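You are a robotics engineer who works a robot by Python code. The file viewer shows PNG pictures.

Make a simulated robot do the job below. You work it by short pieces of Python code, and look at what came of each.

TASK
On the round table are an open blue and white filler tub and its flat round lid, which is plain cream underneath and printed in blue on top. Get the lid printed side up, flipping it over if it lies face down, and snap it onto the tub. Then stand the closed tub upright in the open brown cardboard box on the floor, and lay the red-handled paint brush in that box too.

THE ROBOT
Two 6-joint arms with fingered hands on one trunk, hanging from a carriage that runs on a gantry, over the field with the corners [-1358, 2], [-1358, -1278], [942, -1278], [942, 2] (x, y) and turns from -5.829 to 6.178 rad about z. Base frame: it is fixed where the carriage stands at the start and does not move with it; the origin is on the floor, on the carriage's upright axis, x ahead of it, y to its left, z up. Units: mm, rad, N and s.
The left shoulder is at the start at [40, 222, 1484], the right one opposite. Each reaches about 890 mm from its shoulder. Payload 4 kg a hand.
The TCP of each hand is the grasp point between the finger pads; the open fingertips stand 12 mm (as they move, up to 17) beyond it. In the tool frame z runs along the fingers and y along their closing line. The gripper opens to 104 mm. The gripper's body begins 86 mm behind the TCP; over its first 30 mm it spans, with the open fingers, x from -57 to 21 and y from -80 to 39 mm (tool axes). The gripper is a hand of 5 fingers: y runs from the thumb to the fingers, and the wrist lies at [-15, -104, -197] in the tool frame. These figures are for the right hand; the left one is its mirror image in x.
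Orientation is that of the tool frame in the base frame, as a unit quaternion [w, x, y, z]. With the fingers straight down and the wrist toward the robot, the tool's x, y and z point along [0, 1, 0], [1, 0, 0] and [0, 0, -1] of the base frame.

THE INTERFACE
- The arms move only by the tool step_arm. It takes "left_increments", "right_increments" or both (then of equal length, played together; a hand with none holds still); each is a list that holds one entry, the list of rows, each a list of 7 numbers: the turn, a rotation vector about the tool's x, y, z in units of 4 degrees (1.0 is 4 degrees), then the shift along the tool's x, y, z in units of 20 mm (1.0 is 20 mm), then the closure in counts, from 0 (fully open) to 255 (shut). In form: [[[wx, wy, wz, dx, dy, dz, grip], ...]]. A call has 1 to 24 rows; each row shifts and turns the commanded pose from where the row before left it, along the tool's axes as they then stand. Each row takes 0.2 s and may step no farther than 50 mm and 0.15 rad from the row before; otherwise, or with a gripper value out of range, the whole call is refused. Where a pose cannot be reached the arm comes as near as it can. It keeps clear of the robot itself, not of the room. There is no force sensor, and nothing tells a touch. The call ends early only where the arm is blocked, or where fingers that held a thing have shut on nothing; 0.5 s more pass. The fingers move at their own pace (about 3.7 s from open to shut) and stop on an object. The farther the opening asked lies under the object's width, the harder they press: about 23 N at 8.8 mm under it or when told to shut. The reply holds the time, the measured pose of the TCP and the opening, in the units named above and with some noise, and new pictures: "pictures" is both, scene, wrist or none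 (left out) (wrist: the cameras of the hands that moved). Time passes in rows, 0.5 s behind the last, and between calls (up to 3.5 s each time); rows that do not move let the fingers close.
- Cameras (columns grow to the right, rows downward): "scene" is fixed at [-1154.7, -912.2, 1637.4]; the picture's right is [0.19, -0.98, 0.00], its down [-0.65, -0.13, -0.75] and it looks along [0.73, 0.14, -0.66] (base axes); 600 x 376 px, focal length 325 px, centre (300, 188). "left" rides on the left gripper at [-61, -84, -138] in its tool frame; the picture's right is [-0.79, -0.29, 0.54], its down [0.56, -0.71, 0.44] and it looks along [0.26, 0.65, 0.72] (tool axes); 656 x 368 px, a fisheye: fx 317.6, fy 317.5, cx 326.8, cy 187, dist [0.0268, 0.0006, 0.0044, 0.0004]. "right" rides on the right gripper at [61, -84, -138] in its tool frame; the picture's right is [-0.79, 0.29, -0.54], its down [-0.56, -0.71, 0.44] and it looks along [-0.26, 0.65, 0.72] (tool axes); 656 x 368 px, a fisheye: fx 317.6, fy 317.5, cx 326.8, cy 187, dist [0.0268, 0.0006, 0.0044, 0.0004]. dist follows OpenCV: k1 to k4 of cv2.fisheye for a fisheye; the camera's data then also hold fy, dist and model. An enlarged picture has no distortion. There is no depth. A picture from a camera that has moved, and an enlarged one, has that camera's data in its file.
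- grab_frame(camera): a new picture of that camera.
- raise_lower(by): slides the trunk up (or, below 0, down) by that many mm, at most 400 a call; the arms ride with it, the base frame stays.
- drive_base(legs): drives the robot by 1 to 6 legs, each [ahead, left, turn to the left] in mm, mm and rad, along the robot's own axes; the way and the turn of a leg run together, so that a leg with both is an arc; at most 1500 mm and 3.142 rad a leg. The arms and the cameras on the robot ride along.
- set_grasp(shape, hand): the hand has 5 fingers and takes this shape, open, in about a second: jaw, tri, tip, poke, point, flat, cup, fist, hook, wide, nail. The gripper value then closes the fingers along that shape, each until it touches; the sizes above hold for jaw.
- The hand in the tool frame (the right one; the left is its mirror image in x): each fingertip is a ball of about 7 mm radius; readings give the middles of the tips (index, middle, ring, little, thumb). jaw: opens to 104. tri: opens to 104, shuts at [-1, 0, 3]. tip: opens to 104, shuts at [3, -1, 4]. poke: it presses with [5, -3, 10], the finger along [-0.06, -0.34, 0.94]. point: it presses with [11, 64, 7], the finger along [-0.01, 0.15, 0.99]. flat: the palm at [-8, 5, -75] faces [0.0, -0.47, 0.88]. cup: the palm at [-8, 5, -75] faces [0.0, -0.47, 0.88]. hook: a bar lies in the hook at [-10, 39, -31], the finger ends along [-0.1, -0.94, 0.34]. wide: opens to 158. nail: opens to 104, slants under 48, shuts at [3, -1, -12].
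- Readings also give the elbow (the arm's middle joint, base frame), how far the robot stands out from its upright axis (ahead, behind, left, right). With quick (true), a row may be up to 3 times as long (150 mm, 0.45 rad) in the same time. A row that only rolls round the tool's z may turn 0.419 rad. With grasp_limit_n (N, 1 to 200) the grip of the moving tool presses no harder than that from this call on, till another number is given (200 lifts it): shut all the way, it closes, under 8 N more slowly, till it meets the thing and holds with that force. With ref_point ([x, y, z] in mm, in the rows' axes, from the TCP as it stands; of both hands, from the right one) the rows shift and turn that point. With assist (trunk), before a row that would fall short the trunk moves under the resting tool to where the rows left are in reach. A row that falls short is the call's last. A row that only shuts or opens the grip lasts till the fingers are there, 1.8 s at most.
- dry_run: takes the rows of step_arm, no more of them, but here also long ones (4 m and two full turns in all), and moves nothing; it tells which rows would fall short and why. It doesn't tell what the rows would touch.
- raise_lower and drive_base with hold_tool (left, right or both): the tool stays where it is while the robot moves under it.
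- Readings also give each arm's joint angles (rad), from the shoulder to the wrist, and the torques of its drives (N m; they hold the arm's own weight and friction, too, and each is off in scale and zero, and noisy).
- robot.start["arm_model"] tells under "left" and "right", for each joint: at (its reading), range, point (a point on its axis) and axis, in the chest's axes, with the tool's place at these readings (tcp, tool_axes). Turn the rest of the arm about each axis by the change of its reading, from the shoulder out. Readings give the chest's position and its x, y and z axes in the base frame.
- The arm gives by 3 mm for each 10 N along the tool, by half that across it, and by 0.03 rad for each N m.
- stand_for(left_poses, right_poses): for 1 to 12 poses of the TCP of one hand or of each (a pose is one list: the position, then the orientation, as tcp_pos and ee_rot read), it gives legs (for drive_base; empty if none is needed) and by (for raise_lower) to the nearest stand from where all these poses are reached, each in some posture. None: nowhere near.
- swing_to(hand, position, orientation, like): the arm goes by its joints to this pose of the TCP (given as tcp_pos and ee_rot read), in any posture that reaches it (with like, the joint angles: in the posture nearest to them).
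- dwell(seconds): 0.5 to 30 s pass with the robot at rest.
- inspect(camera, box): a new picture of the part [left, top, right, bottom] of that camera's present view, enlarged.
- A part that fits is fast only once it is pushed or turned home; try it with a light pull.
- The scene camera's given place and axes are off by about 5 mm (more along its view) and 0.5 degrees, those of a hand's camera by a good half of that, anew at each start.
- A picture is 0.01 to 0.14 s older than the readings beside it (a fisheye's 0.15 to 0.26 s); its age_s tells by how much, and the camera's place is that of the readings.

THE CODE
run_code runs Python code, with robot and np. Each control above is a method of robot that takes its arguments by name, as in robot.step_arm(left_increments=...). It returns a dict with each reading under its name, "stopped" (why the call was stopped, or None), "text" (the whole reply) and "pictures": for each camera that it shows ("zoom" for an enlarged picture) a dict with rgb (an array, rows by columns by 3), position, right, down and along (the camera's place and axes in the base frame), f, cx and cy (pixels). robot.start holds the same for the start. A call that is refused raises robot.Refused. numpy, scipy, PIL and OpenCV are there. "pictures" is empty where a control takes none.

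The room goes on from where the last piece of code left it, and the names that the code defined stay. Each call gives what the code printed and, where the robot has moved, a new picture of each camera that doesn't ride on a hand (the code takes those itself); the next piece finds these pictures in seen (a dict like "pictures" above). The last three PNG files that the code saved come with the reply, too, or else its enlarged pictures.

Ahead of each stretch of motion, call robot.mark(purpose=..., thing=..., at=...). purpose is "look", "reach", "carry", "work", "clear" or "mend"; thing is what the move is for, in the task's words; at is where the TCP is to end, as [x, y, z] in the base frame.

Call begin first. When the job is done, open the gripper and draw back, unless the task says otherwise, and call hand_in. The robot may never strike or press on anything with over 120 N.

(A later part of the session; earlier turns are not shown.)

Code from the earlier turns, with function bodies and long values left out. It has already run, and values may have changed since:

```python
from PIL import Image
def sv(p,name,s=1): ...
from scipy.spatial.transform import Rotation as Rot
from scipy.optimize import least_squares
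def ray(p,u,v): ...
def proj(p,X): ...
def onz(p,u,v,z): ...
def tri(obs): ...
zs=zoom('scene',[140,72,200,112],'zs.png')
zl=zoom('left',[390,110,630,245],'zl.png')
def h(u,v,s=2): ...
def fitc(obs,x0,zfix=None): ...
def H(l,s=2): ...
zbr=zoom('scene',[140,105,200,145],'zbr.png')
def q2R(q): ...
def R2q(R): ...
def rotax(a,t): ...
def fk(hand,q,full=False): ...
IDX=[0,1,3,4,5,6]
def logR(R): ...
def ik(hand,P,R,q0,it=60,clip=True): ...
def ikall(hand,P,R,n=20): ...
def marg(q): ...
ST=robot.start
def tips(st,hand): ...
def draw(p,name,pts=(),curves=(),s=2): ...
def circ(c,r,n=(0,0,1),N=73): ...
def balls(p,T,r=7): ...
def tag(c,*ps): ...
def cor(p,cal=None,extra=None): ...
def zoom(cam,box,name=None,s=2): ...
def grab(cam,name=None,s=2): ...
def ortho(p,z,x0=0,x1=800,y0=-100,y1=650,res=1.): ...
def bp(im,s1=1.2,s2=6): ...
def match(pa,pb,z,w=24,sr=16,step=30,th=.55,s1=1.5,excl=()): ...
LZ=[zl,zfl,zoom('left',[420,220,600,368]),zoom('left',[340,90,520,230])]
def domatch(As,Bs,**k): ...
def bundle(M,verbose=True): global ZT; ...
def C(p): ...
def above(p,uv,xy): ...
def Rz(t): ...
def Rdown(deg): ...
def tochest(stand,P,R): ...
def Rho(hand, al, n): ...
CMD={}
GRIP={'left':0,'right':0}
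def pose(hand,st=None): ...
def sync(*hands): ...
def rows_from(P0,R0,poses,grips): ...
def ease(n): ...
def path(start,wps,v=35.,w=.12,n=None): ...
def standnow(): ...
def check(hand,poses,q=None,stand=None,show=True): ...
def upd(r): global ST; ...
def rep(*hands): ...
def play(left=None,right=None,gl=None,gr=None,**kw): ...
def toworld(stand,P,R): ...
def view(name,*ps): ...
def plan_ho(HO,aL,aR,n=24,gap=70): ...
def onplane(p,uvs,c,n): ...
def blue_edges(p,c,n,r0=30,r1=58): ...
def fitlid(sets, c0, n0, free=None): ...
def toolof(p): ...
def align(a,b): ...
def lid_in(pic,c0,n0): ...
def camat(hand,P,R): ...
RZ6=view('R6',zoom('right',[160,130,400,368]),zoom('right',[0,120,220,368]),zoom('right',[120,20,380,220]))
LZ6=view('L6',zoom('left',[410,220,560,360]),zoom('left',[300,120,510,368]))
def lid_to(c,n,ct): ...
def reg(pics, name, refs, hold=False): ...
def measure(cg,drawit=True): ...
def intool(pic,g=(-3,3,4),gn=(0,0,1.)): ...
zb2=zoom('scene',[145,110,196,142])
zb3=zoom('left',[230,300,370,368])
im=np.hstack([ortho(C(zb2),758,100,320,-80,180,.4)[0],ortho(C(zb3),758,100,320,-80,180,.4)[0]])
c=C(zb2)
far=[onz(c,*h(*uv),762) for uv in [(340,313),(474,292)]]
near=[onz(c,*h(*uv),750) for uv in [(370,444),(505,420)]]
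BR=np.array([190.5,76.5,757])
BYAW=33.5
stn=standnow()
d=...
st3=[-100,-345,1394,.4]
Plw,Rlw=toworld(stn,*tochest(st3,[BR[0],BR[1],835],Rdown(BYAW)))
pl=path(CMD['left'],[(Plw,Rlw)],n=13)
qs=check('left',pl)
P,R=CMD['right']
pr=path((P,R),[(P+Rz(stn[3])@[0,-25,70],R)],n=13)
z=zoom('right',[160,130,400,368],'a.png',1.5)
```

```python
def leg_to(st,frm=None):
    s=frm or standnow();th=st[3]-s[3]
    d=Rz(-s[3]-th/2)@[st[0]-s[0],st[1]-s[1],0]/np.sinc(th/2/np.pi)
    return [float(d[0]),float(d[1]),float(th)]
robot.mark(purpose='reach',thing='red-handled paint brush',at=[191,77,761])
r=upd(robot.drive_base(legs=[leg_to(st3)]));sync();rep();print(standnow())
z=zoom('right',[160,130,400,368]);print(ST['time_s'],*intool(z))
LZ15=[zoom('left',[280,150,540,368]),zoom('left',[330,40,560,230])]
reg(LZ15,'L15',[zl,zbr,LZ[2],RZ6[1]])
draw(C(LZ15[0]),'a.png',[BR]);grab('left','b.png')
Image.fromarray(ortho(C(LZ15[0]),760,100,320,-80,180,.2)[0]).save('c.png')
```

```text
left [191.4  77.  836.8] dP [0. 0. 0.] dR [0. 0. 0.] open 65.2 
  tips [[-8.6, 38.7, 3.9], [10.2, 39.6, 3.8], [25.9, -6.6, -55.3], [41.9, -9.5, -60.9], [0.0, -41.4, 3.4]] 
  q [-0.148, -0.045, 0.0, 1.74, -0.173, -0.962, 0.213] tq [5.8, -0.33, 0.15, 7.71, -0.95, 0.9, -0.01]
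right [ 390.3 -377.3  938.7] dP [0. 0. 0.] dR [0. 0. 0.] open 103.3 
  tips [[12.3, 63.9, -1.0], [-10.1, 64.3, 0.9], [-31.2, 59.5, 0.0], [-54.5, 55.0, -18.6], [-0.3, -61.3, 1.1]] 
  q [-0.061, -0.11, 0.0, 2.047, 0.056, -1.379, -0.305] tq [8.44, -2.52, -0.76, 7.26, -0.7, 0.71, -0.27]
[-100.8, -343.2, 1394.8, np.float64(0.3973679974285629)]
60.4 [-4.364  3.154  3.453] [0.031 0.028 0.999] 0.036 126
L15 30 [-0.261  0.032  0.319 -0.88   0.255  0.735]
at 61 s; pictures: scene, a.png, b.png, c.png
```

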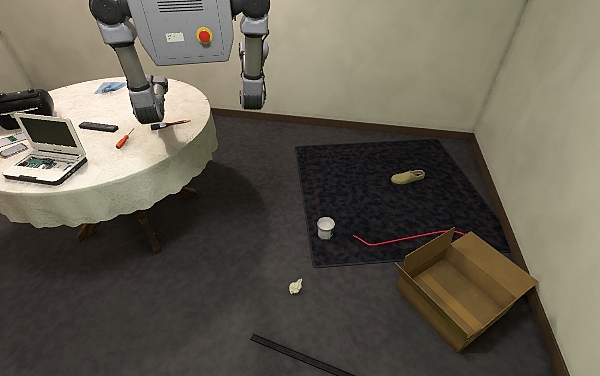

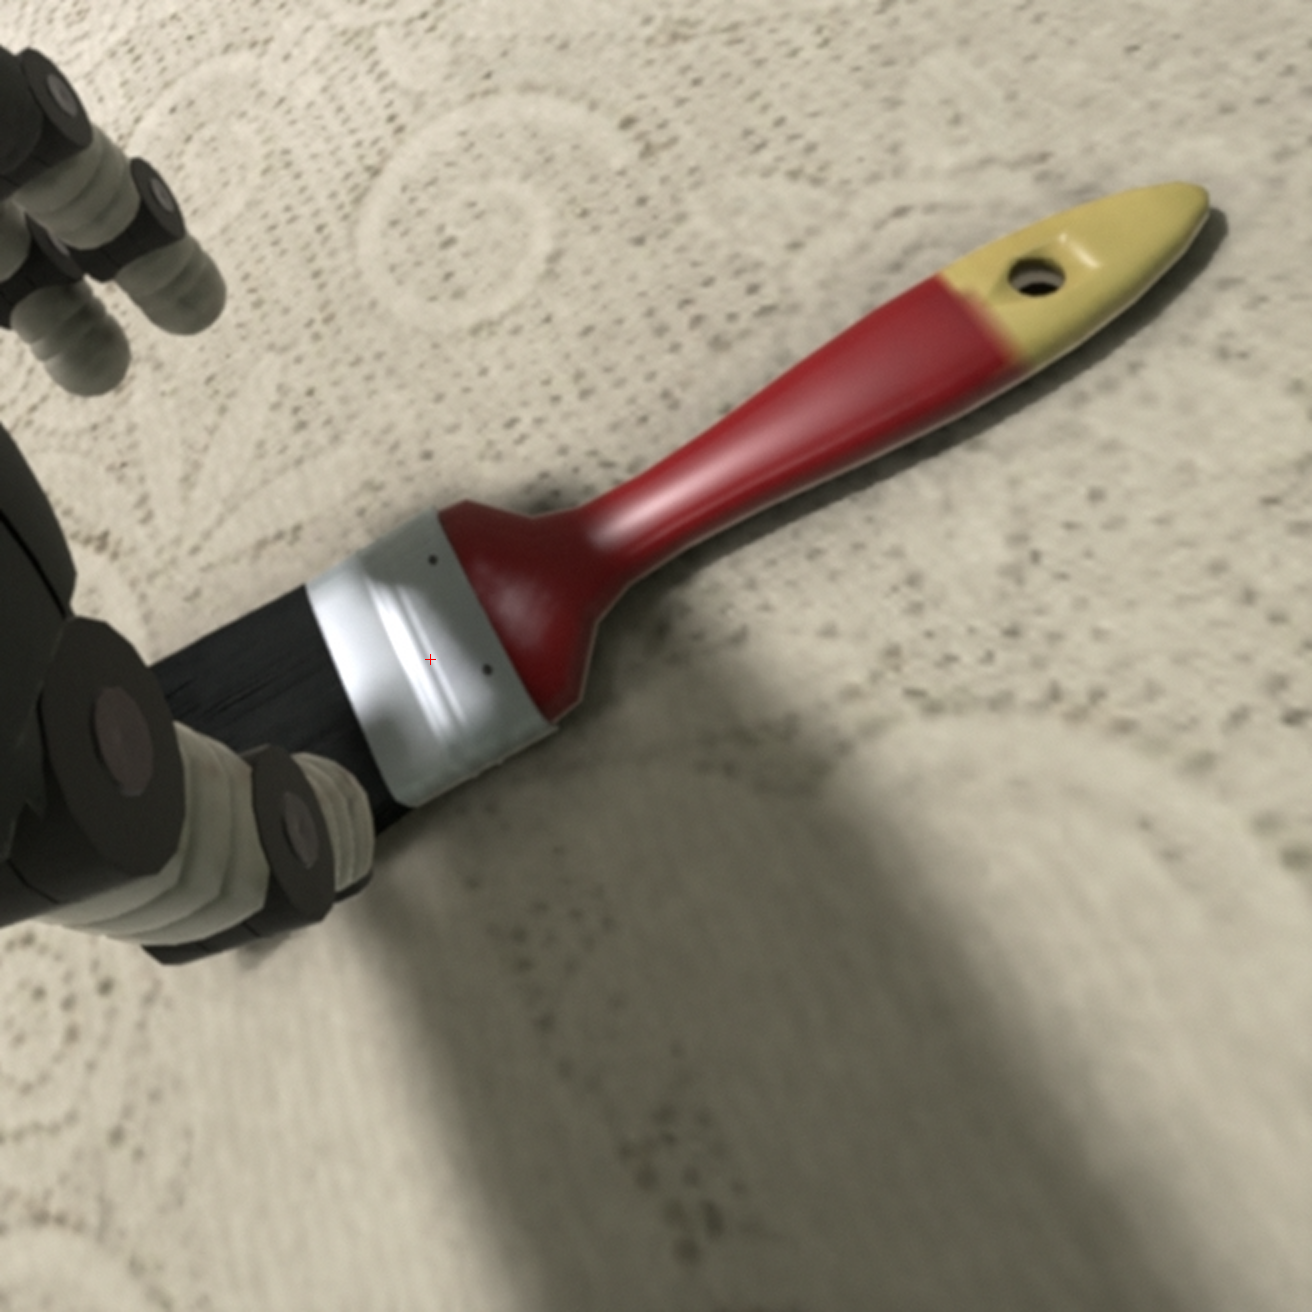

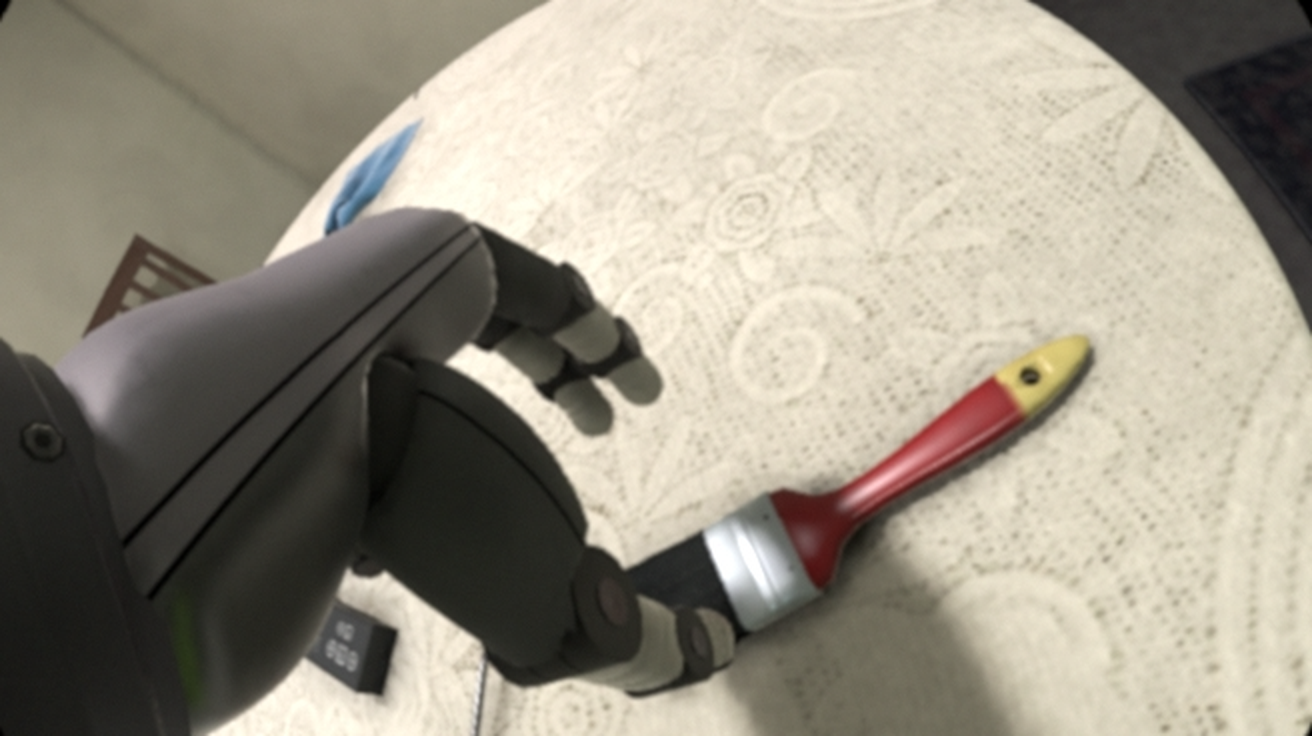

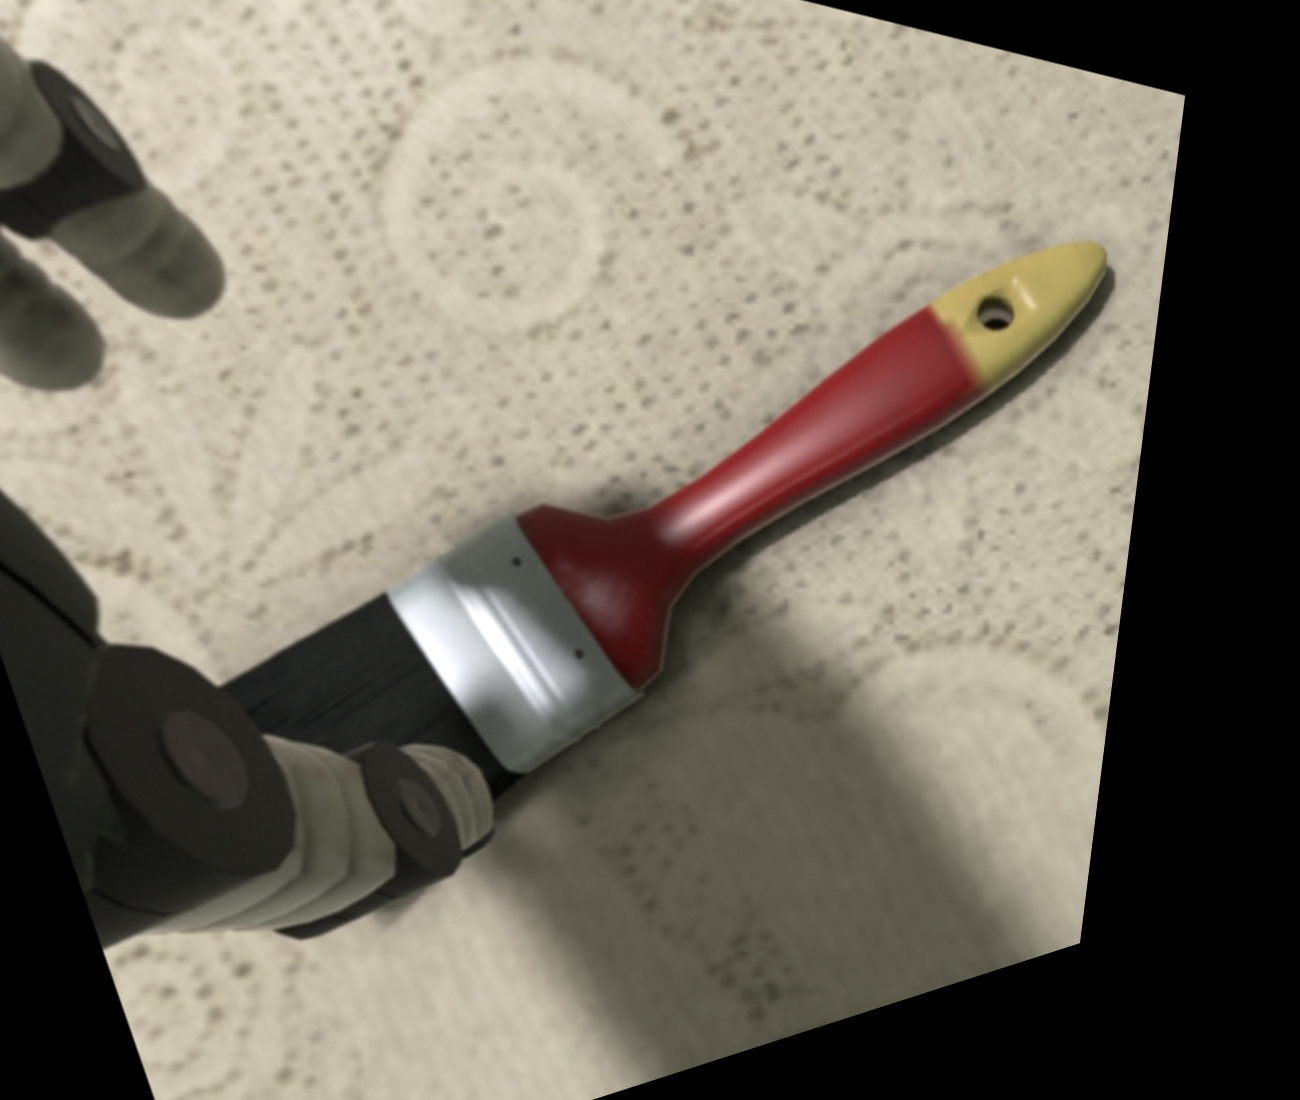

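```python
robot.mark(purpose='mend',thing='filler tub',at=ST['right_tcp_pos'])
zt0=zoom('scene',[295,208,355,248],'a.png')
upd(robot.dwell(seconds=1.0));print(ST['time_s'])
zt1=zoom('scene',[295,208,355,248],'b.png')
R15=grab('right','c.png')
```

```text
61.7
at 62 s; pictures: scene, a.png, b.png, c.png
```

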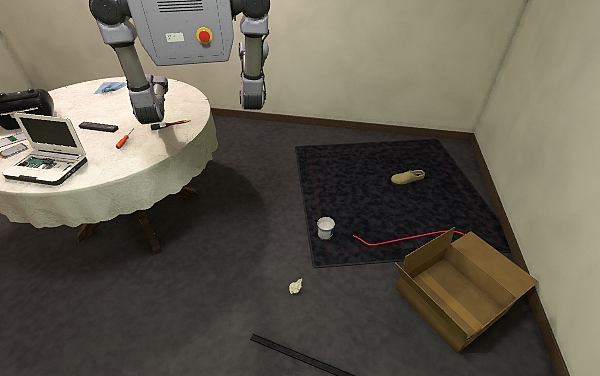

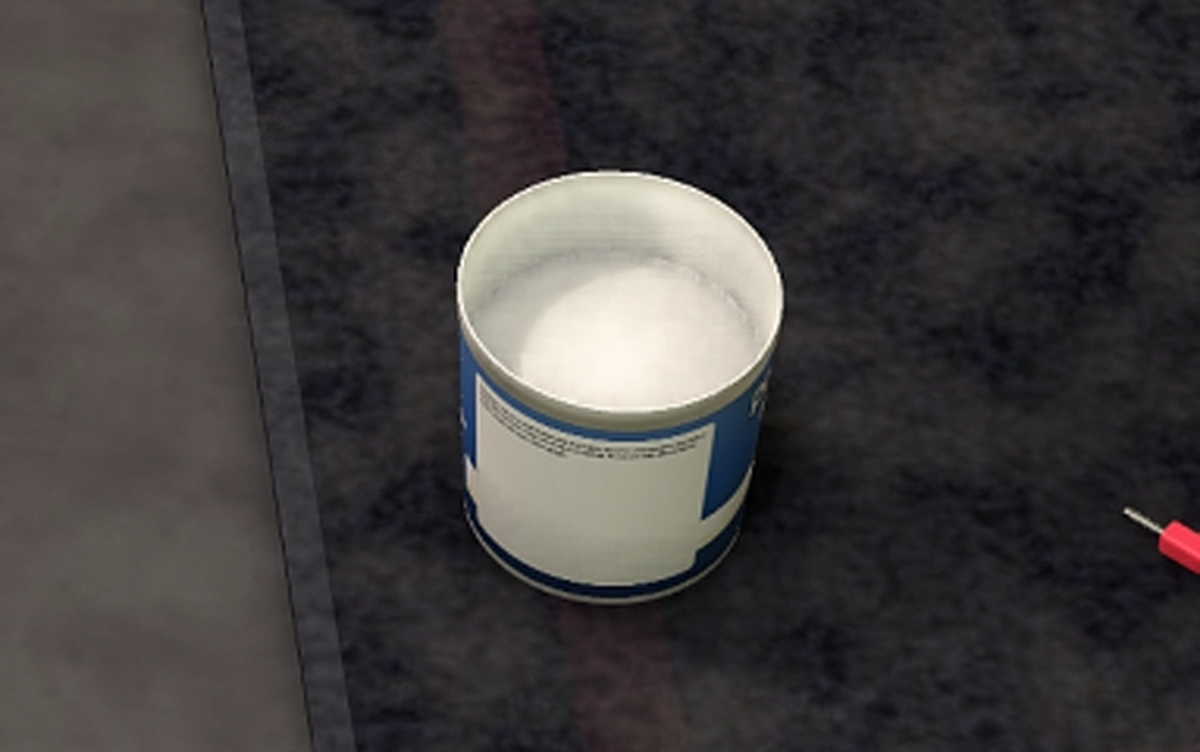

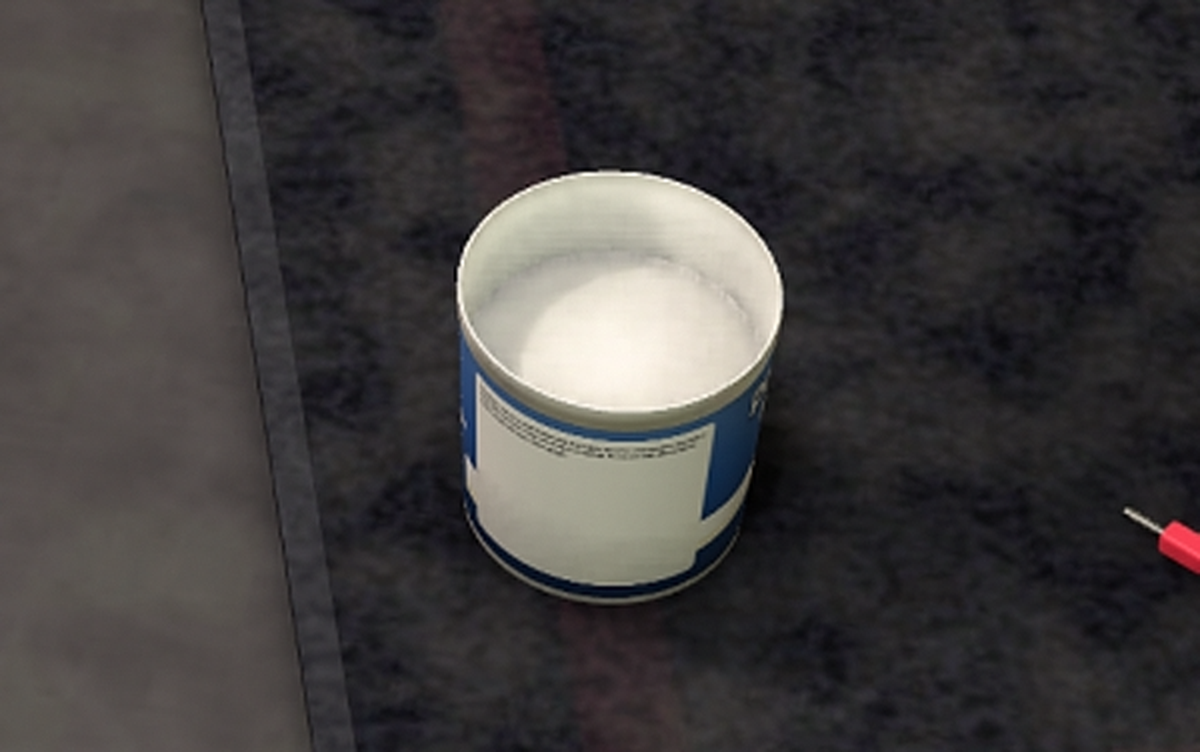

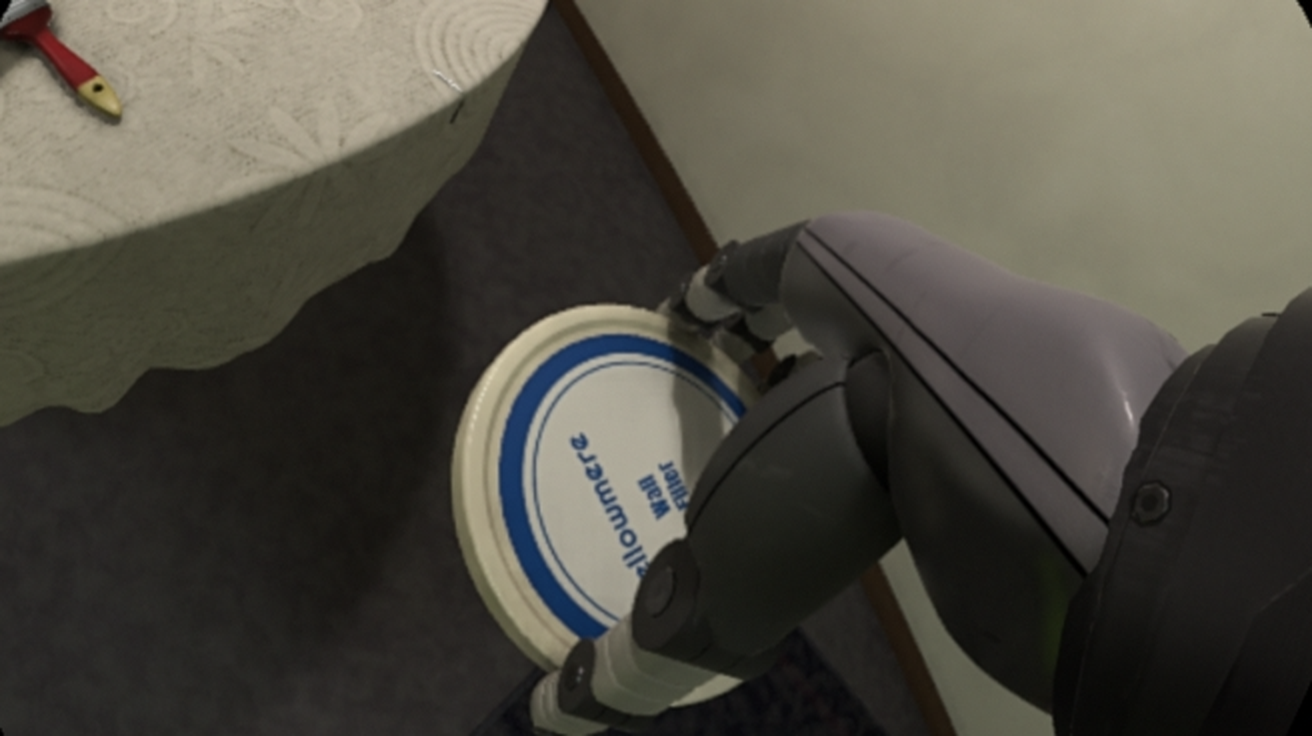

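```python
BYAW=34.1;Rb=Rdown(BYAW);Pb=np.array([193.0,74.9,762.3])
robot.mark(purpose='reach',thing='red-handled paint brush',at=Pb.tolist())
sync('left')
pl=path(CMD['left'],[(Pb,Rb)],n=7);check('left',pl)
play(left=pl+[pl[-1]]*5,gl=[95,95,98,102,106,110,114,132,150,168,184,184],grasp_limit_n=15);rep('left')
zoom('left',[250,110,520,368],'a.png',1.5);
```

```text
left rows 7 err 0 margin 0.36 max dq 0.05 end [-0.114 -0.045  0.     1.449 -0.234 -0.708  0.307]
left [194.3  74.6 762. ] dP [ 1.3 -0.3 -0.3] dR [-0.002 -0.004 -0.002] open 39.0 
  tips [[-8.2, 27.1, 4.1], [10.1, 28.2, 4.1], [26.3, -4.6, -66.5], [42.7, -8.4, -70.3], [-0.4, -26.4, 3.0]] 
  q [-0.115, -0.045, 0.0, 1.449, -0.232, -0.705, 0.309] tq [4.34, -0.01, 0.15, 6.35, -0.77, 0.39, -0.09]
at 67 s; pictures: scene, a.png
```

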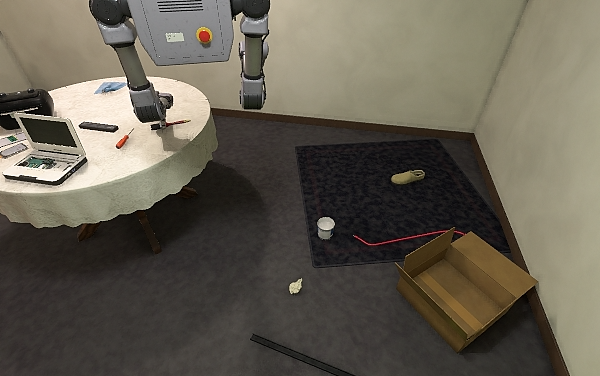

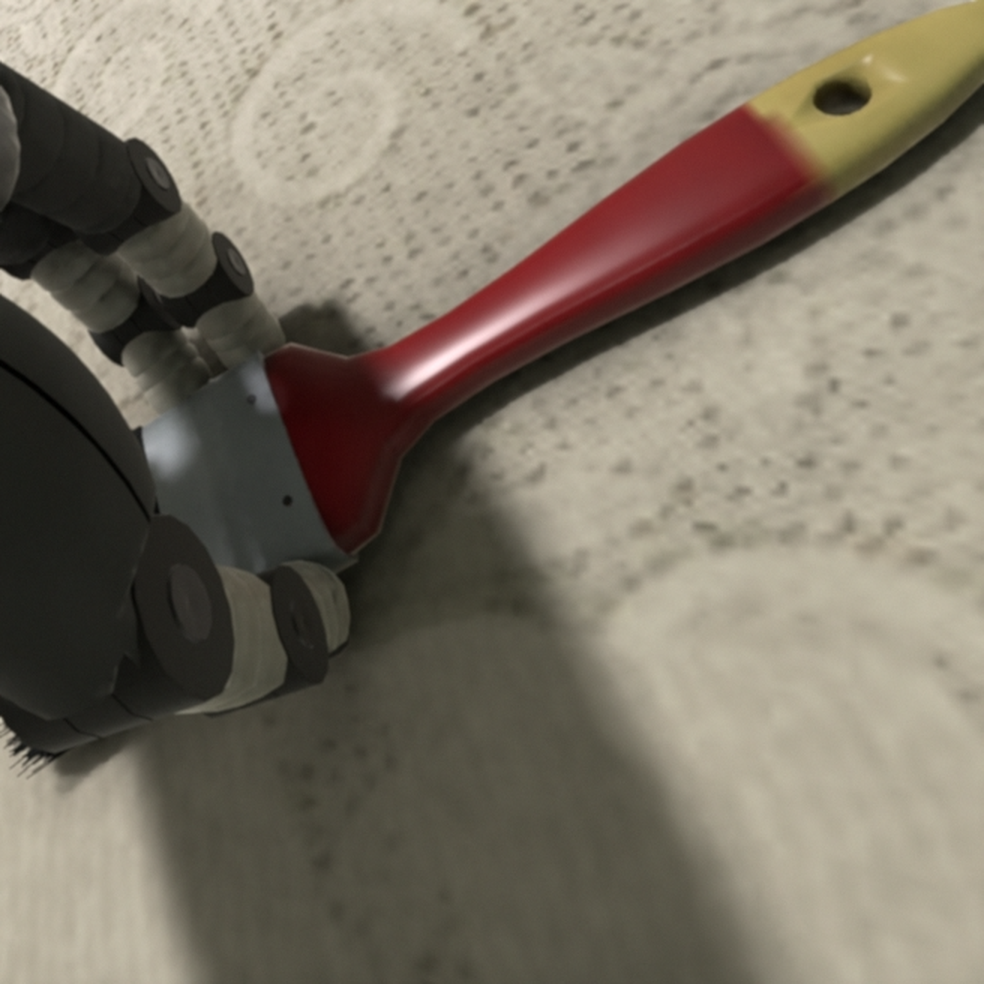

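```python
c=C(zt1)
rim=H([(458,285),(470,238),(520,190),(610,170),(700,189),(760,237),(783,298),(765,355),(710,397),(630,413),(550,397),(485,350)])
bot=H([(468,515),(490,553),(540,589),(610,604),(680,590),(725,558)])
for zr_ in (107,112,117):
    a=fitc([(c,rim)],[390,-790,zr_,54],zr_);b=fitc([(c,bot)],[390,-790,zr_-107,48],zr_-107);print(zr_,a[0],b[0])
print(fitc([(C(zs),H([(503,630),(530,664),(580,682),(640,686),(720,674),(790,644),(828,605)]))],[434,143,749,48],749))
def Rside(hdg,beta):
    # right hand, index up; tool z toward heading hdg, beta below the horizontal
    a=np.radians(hdg);b=np.radians(beta)
    z=np.array([np.cos(a)*np.cos(b),np.sin(a)*np.cos(b),-np.sin(b)]);y=np.array([np.sin(a),-np.cos(a),0]);return np.c_[np.cross(y,z),y,z]
for P in ([330,-200],[330,-260],[380,-200],[280,-200],[250,-150]):
    print(P,'lid',*[np.round(q[IDX],2) for q in ikall('right',np.array(P+[113-750.]),Rdown(15),8)])
    for hdg in (20,37,55,75):
        print('   ',hdg,*[np.round(q[IDX],2) for q in ikall('right',np.array(P+[75-750.]),Rside(hdg,20),8)])
```

```text
107 [ 262.623 -815.829  107.      55.264] [-379430.666    9176.192      -0.     379791.388]
112 [ 258.009 -816.154  112.      55.084] [-349500.708    8378.448       5.     349846.601]
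117 [ 253.396 -816.48   140.194   54.903] [-568652.804   14154.549      10.     569070.601]
(array([436.278, 144.335, 749.428,  48.861]), array([ 0.8, -1. , -0.4,  0.4,  0.7, -0.2, -0.3]))
[330, -200] lid [-0.37  0.22  1.6  -2.66  0.62  2.72]
    20 [-0.27 -0.19  0.92  0.46  0.75  0.89] [-0.25  0.    0.7  -2.73 -0.87 -1.97]
    37 [-0.27 -0.09  0.83  0.04  0.73  1.24]
    55
    75 [-0.07  0.28  0.74  2.31 -0.96 -1.07]
[330, -260] lid [-0.38  0.05  1.74  0.28 -0.74 -0.37]
    20 [-0.26  0.11  0.72 -2.72 -0.83 -1.88] [-0.28 -0.09  0.95  0.49  0.71  0.97]
    37 [-0.25  0.01  0.79  0.04  0.75  1.34]
    55 [-0.14  0.12  0.53 -0.36  0.95  1.61] [-0.17  0.31  0.74  2.74 -0.84 -1.27]
    75
[380, -200] lid [-0.24 -0.12  1.63  0.11 -0.77 -0.38] [-0.23  0.2   1.5  -2.67  0.66  2.7 ]
    20 [-0.16 -0.18  0.85  0.52  0.72  0.85] [-0.12  0.    0.6  -2.72 -0.85 -1.98]
    37 [-0.15 -0.09  0.75  0.06  0.69  1.22]
    55 [-0.09  0.21  0.77  2.67 -0.73 -1.28]
    75 [ 0.14  0.27  0.48  2.28 -1.02 -1.12]
[280, -200] lid [-0.51 -0.14  1.81  0.15 -0.7  -0.45] [-0.5   0.23  1.68 -2.65  0.56  2.72]
    20 [-0.35  0.    0.74 -2.74 -0.92 -1.94] [-0.37 -0.2   0.94  0.41  0.81  0.95]
    37 [-0.36 -0.1   0.87  0.03  0.79  1.25]
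    55 [-0.3   0.02  0.72 -0.35  0.9   1.52] [-0.32  0.23  0.9   2.78 -0.8  -1.37]
    75 [-0.2   0.3   0.85  2.36 -0.96 -1.11] [-0.15  0.14  0.47 -0.71  1.12  1.68]
[250, -150] lid [-0.59 -0.31  1.83  0.07 -0.64 -0.56] [-0.58  0.09  1.73 -2.77  0.54  2.69]
    20 [-0.37 -0.08  0.69 -2.78 -1.02 -1.98] [-0.39 -0.28  0.87  0.35  0.92  0.94]
    37 [-0.41 -0.18  0.85  0.01  0.85  1.18]
    55 [-0.37 -0.06  0.77 -0.36  0.9   1.44] [-0.39  0.14  0.95  2.78 -0.8  -1.46]
    75 [-0.31  0.22  0.98  2.34 -0.89 -1.14]
at 67 s; pictures: none, as the robot has not moved
```

```python
TUB2=np.array([255.,-816,114]);stn=standnow();sync('right')
P,R=CMD['left']
Plw,Rlw=toworld(stn,np.array([470,275,-350.]),Rdown(5))
pl=path((P,R),[(P+[0,0,50],R),(Plw,Rlw)],n=13);check('left',pl)
z=zoom('right',[160,130,400,368]);LT,NT,*_=intool(z);print(LT,NT)
Prw,Rrw=toworld(stn,np.array([350,-250,-530.]),Rdown(15)@align(NT,[0,0,1]))
pr=path(CMD['right'],[(Prw,Rrw)],n=13);check('right',pr)
d=robot.dry_run(left_increments=[rows_from(*CMD['left'],pl,[184]*13)],right_increments=[rows_from(*CMD['right'],pr,[102]*13)])['text'];print(d)
if 'every row is in reach' in d:
    robot.mark(purpose='carry',thing='red-handled paint brush',at=Plw.tolist())
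    play(left=pl,right=pr);rep()
    zoom('left',[250,110,520,368],'a.png',1.5);grab('right','b.png',1.5)
```

```text
left rows 13 err 0 margin 0.35 max dq 0.1 end [ 0.135 -0.023  0.     2.161 -0.073 -1.651  0.052]
[-4.333  3.166  3.294] [0.046 0.031 0.998]
right rows 13 err 0 margin 0.29 max dq 0.03 end [-0.364 -0.017  0.     2.069  0.117 -1.102 -0.309]
every row is in reach
left fingertips at the last pose, as now bent (base frame): [[255.0, 98.0, 1040.0], [247.0, 114.0, 1040.0], [209.0, 113.0, 1110.0], [199.0, 126.0, 1114.0], [203.0, 80.0, 1041.0]]
right fingertips at the last pose, as now bent (base frame): [[361.0, -390.0, 862.0], [376.0, -407.0, 861.0], [384.0, -427.0, 862.0], [395.0, -448.0, 882.0], [270.0, -476.0, 864.0]]
left [ 226.    91.4 1042.4] dP [-0.296 -0.829 -2.4  ] dR [-0.     0.    -0.002] open 35.4 
  tips [[-7.9, 24.3, 3.8], [10.1, 28.2, 4.1], [27.4, -4.9, -66.2], [42.8, -6.9, -70.6], [0.5, -25.5, 3.2]] 
  q [0.131, -0.023, 0.0, 2.161, -0.073, -1.646, 0.056] tq [9.46, 0.06, 0.35, 6.54, -0.66, 0.99, -0.01]
right [ 318.6 -438.5  864.1] dP [-0.168 -0.188 -0.7  ] dR [-0.002  0.005 -0.007] open 103.7 
  tips [[12.3, 63.9, -1.0], [-10.1, 64.3, 0.9], [-30.9, 59.2, 1.0], [-54.5, 55.0, -18.6], [-0.3, -61.3, 1.1]] 
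  q [-0.365, -0.012, 0.0, 2.068, 0.127, -1.101, -0.309] tq [3.95, -1.3, -0.79, 8.08, -0.75, 0.67, -0.16]
at 70 s; pictures: scene, a.png, b.png
```

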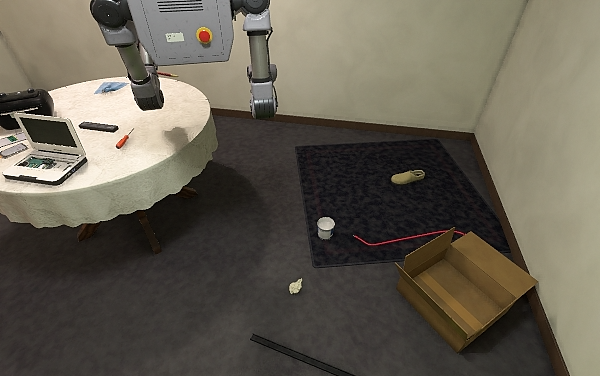

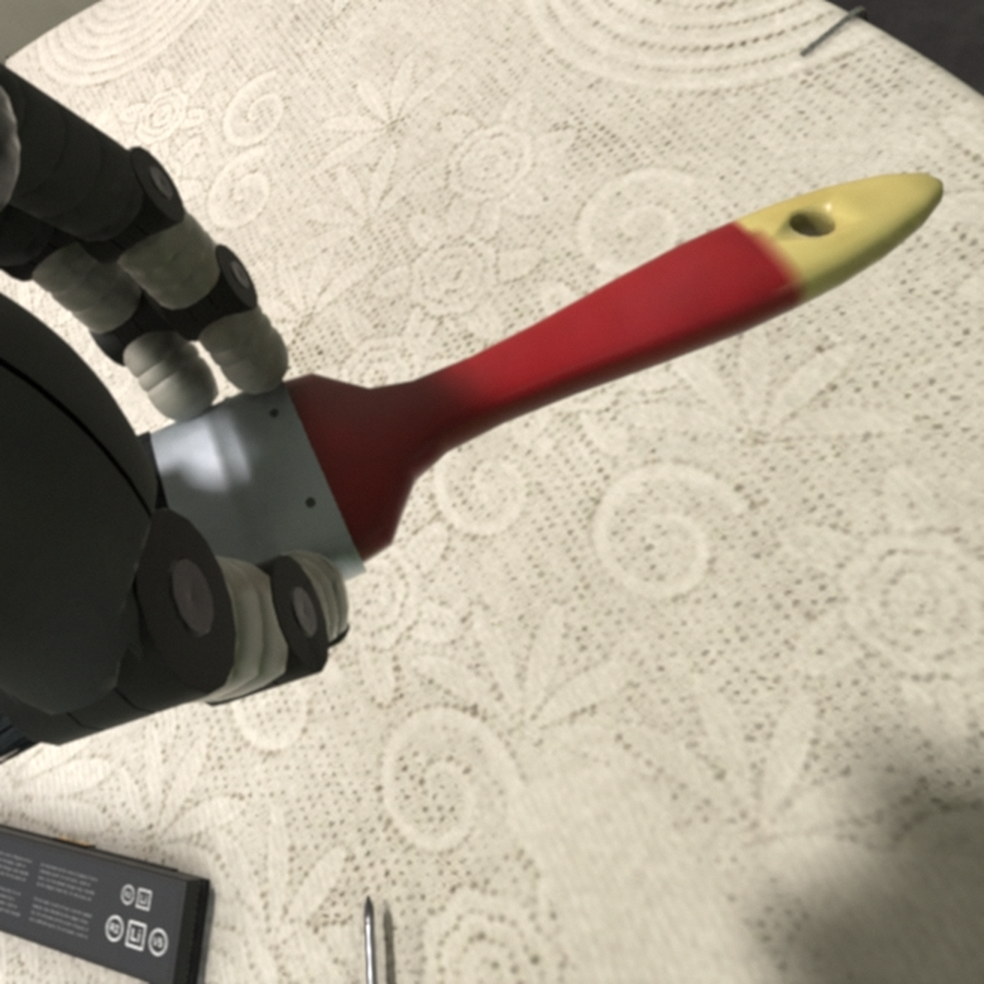

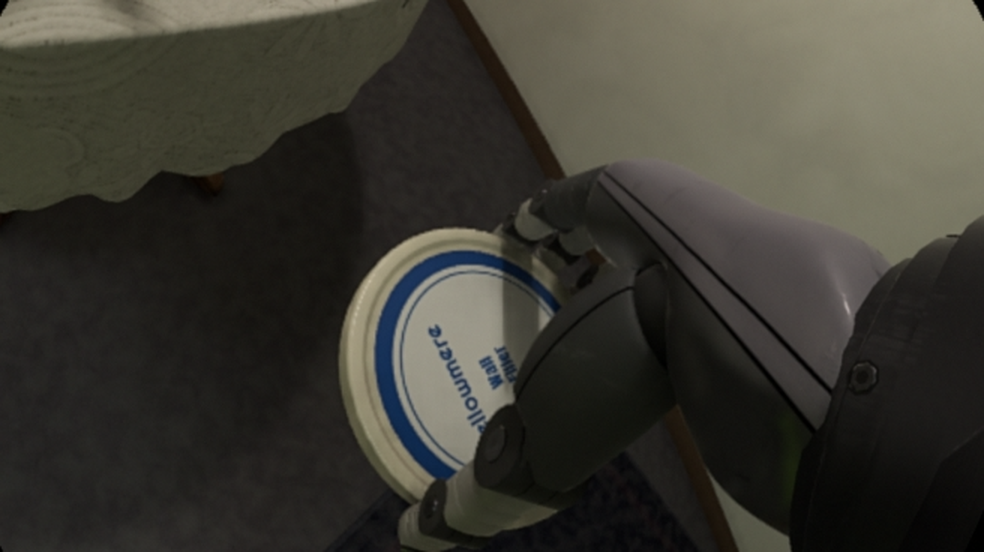

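```python
zq=zoom('left',[250,110,520,368]);p=C(zq);Pt,Rt=toolof(zq)
c15=C(LZ15[0])
W=np.array([onz(c15,*h(433,560),763),onz(c15,*h(487,669),763),onz(c15,*h(1036,276),760.3),onz(c15,*h(440,513),760),onz(c15,*h(305,587),760),onz(c15,*h(1205,190),756),onz(c15,*h(942,275),757)])
U=np.array([(273,412),(310,502),(812,222),(287,385),(150,433),(941,184),(736,223)])/1.5
B0=(W-np.array([194.3,74.6,762.]))@Rb
def res(x): return (proj(p,Pt+(Rot.from_rotvec(x[3:]).apply(B0)+x[:3])@Rt.T)-U).ravel()
s=least_squares(res,np.zeros(6));print(s.x[:3],np.degrees(s.x[3:]),s.fun)
zoom('left',[280,190,380,290],'a.png',1.5);zoom('scene',[140,55,190,90],'b.png');
```

```text
[-0.134  2.622  7.412] [ 5.684 16.953 -2.235] [ 0.914  0.039  0.033 -0.256  0.531  1.382 -0.47  -3.203 -0.291  1.951  0.369 -2.259 -1.169  2.36 ]
at 70 s; pictures: a.png, b.png
```

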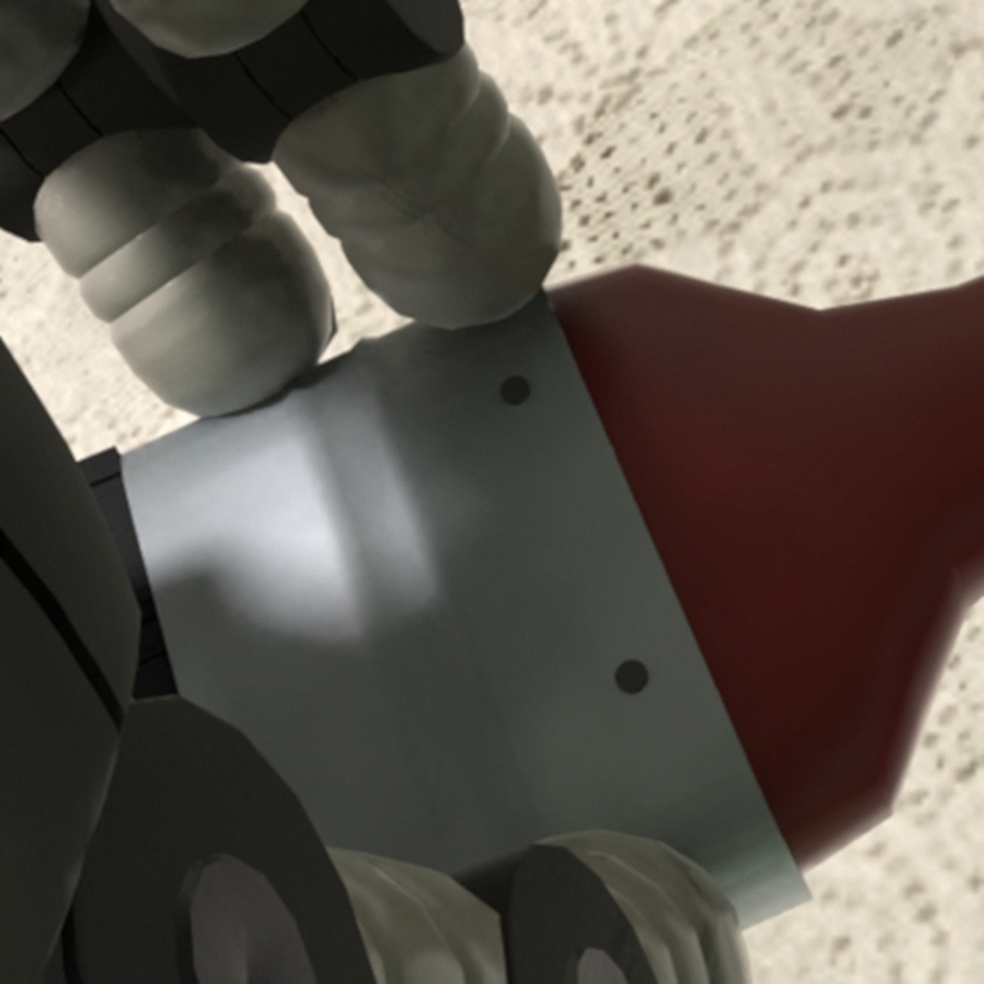

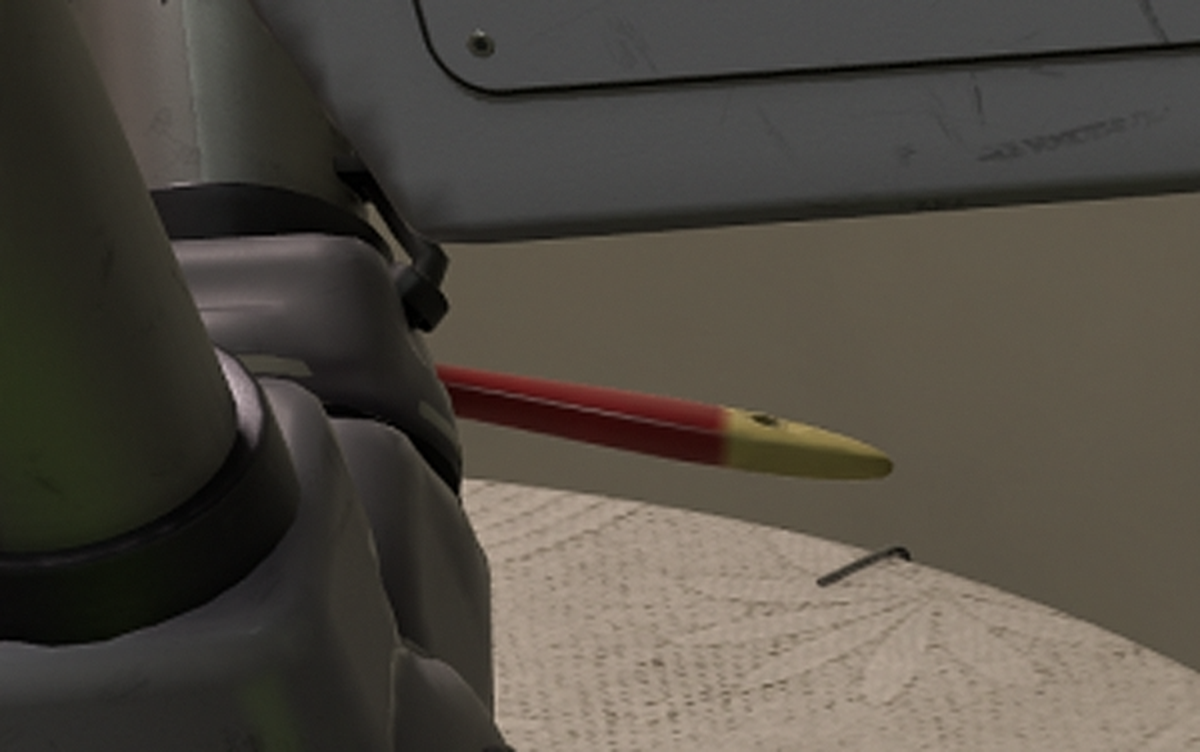

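```python
Rbt=Rot.from_rotvec(s.x[3:]).as_matrix();tb=s.x[:3]
Rn=Rb@Rbt.T;Pn=np.array([194.3,74.6,762.])-Rn@tb
Pn=Pn+Rz(stn[3])@[20,0,0]
sync('left')
pl=path(CMD['left'],[(Pn+[0,0,8],Rn)],n=16);check('left',pl);print(Pn)
d=robot.dry_run(left_increments=[rows_from(*CMD['left'],pl,[184]*16)])['text'];print(d)
if 'every row is in reach' in d:
    robot.mark(purpose='mend',thing='red-handled paint brush',at=Pn.tolist())
    play(left=pl);rep('left')
    zq=zoom('left',[250,110,520,368],'a.png',1.5);zoom('scene',[140,100,200,140],'b.png');
```

```text
left rows 16 err 0 margin 0.36 max dq 0.09 end [-0.14   0.097  0.     1.515  0.305 -0.594  0.129]
[208.702  82.455 768.744]
every row is in reach
left fingertips at the last pose, as now bent (base frame): [[234.0, 88.0, 779.0], [228.0, 105.0, 775.0], [176.0, 116.0, 833.0], [165.0, 128.0, 832.0], [189.0, 69.0, 773.0]]
left [209.3  82.4 776.7] dP [ 0.598 -0.055 -0.044] dR [0.    0.005 0.004] open 35.3 
  tips [[-8.3, 22.7, 3.6], [10.1, 28.2, 4.1], [27.4, -4.9, -66.2], [42.8, -6.9, -70.6], [0.5, -25.5, 3.2]] 
  q [-0.14, 0.098, 0.0, 1.52, 0.302, -0.599, 0.129] tq [5.59, 1.29, 0.17, 7.82, -0.75, 1.04, 0.03]
at 74 s; pictures: scene, a.png, b.png
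```

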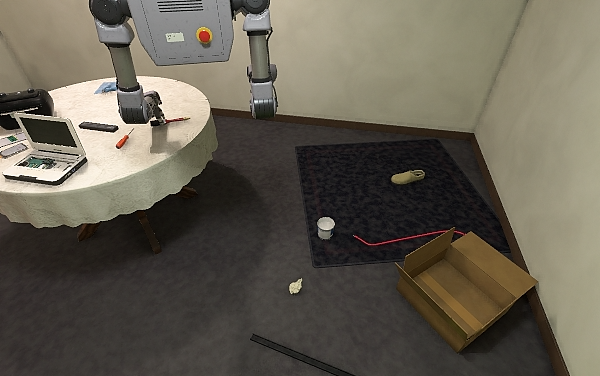

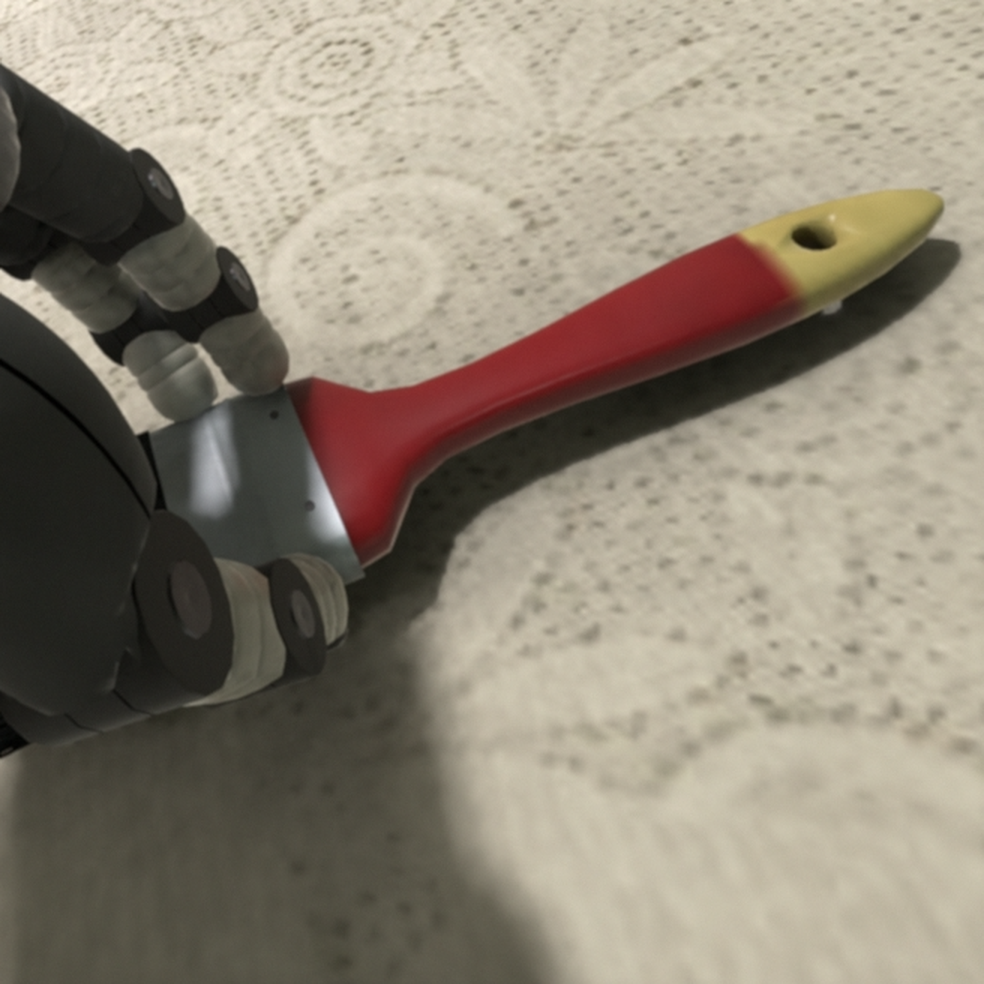

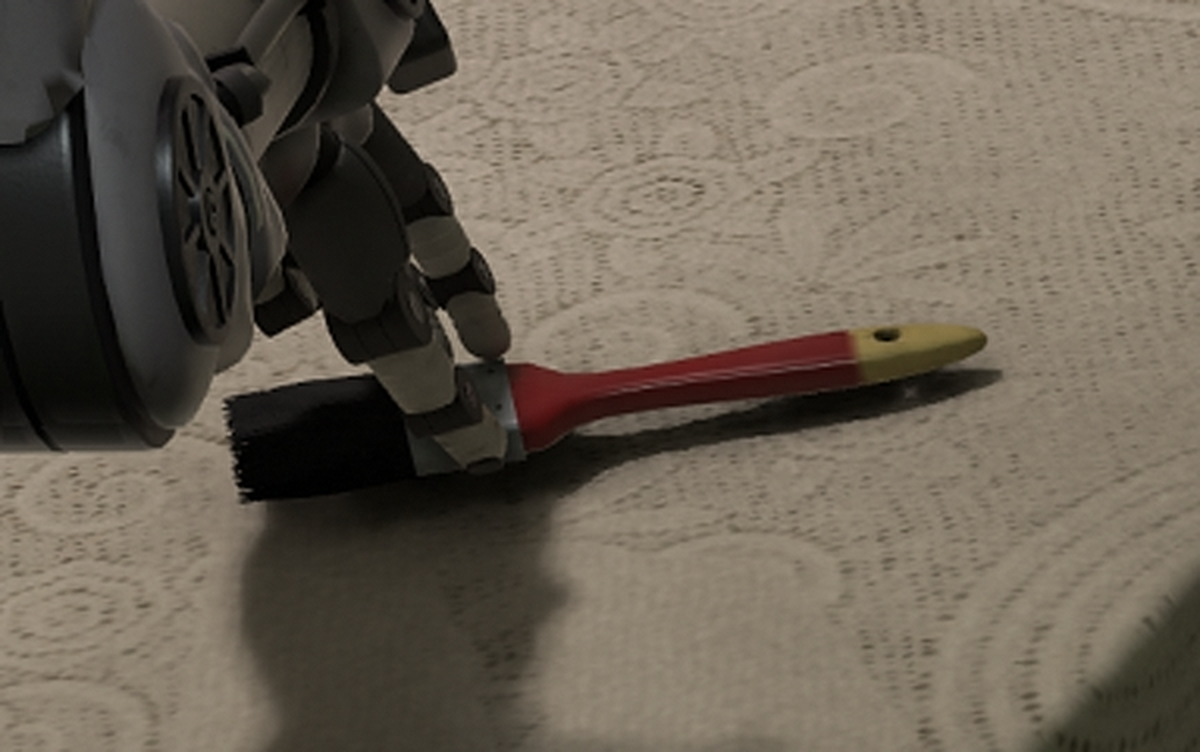

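```python
P,R=CMD['left'];P1=P+[0,0,-8]
ax=np.array([np.cos(np.radians(BYAW-90)),np.sin(np.radians(BYAW-90)),0])
NECK=np.array([192.4,76.8,0])+Rz(stn[3])@[20,0,0]+38*ax
ps=path((P,R),[(P1,R)],n=3)+[(P1,R)]*3+path((P1,R),[(P1+[0,0,14],R),([NECK[0],NECK[1],795],Rb)],n=7)
play(left=ps,gl=[184]*3+[160,140,120]+[110,100,90,80,70,60,50]);rep('left')
upd(robot.set_grasp(shape='nail',hand='left'));GRIP['left']=0;rep('left')
LZ16=[zoom('left',[270,120,540,368]),zoom('left',[330,40,560,230])]
reg(LZ16,'L16',[zl,LZ[2],RZ6[1]]+LZ15)
draw(C(LZ16[0]),'a.png',[NECK+[0,0,760]])
Image.fromarray(ortho(C(LZ16[0]),760,100,320,-80,180,.2)[0]).save('c.png')
```

```text
left [231.1  52.8 797.4] dP [-1.047 -0.272  2.4  ] dR [ 0.002 -0.001  0.001] open 82.2 
  tips [[-9.5, 47.5, 2.9], [10.2, 48.7, 3.5], [26.2, -7.4, -55.9], [41.8, -10.0, -62.1], [-0.1, -49.4, 3.0]] 
  q [-0.058, -0.134, 0.0, 1.503, -0.302, -0.819, 0.283] tq [7.06, -1.83, 0.16, 7.34, -0.87, 1.03, -0.06]
left [230.9  52.9 797.2] dP [-1.247 -0.172  2.2  ] dR [ 0.002 -0.005  0.001] open 98.9 
  tips [[-10.5, 56.5, 2.8], [9.8, -3.0, -46.0], [26.2, -7.4, -55.9], [41.8, -10.0, -62.1], [0.0, -60.0, 2.2]] 
  q [-0.059, -0.133, 0.0, 1.504, -0.3, -0.817, 0.281] tq [7.29, -1.94, 0.2, 7.42, -0.94, 0.91, -0.02]
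L16 25 [ 0.095 -1.081  0.487 -0.025  0.383  0.384]
at 79 s; pictures: scene, a.png, c.png
```

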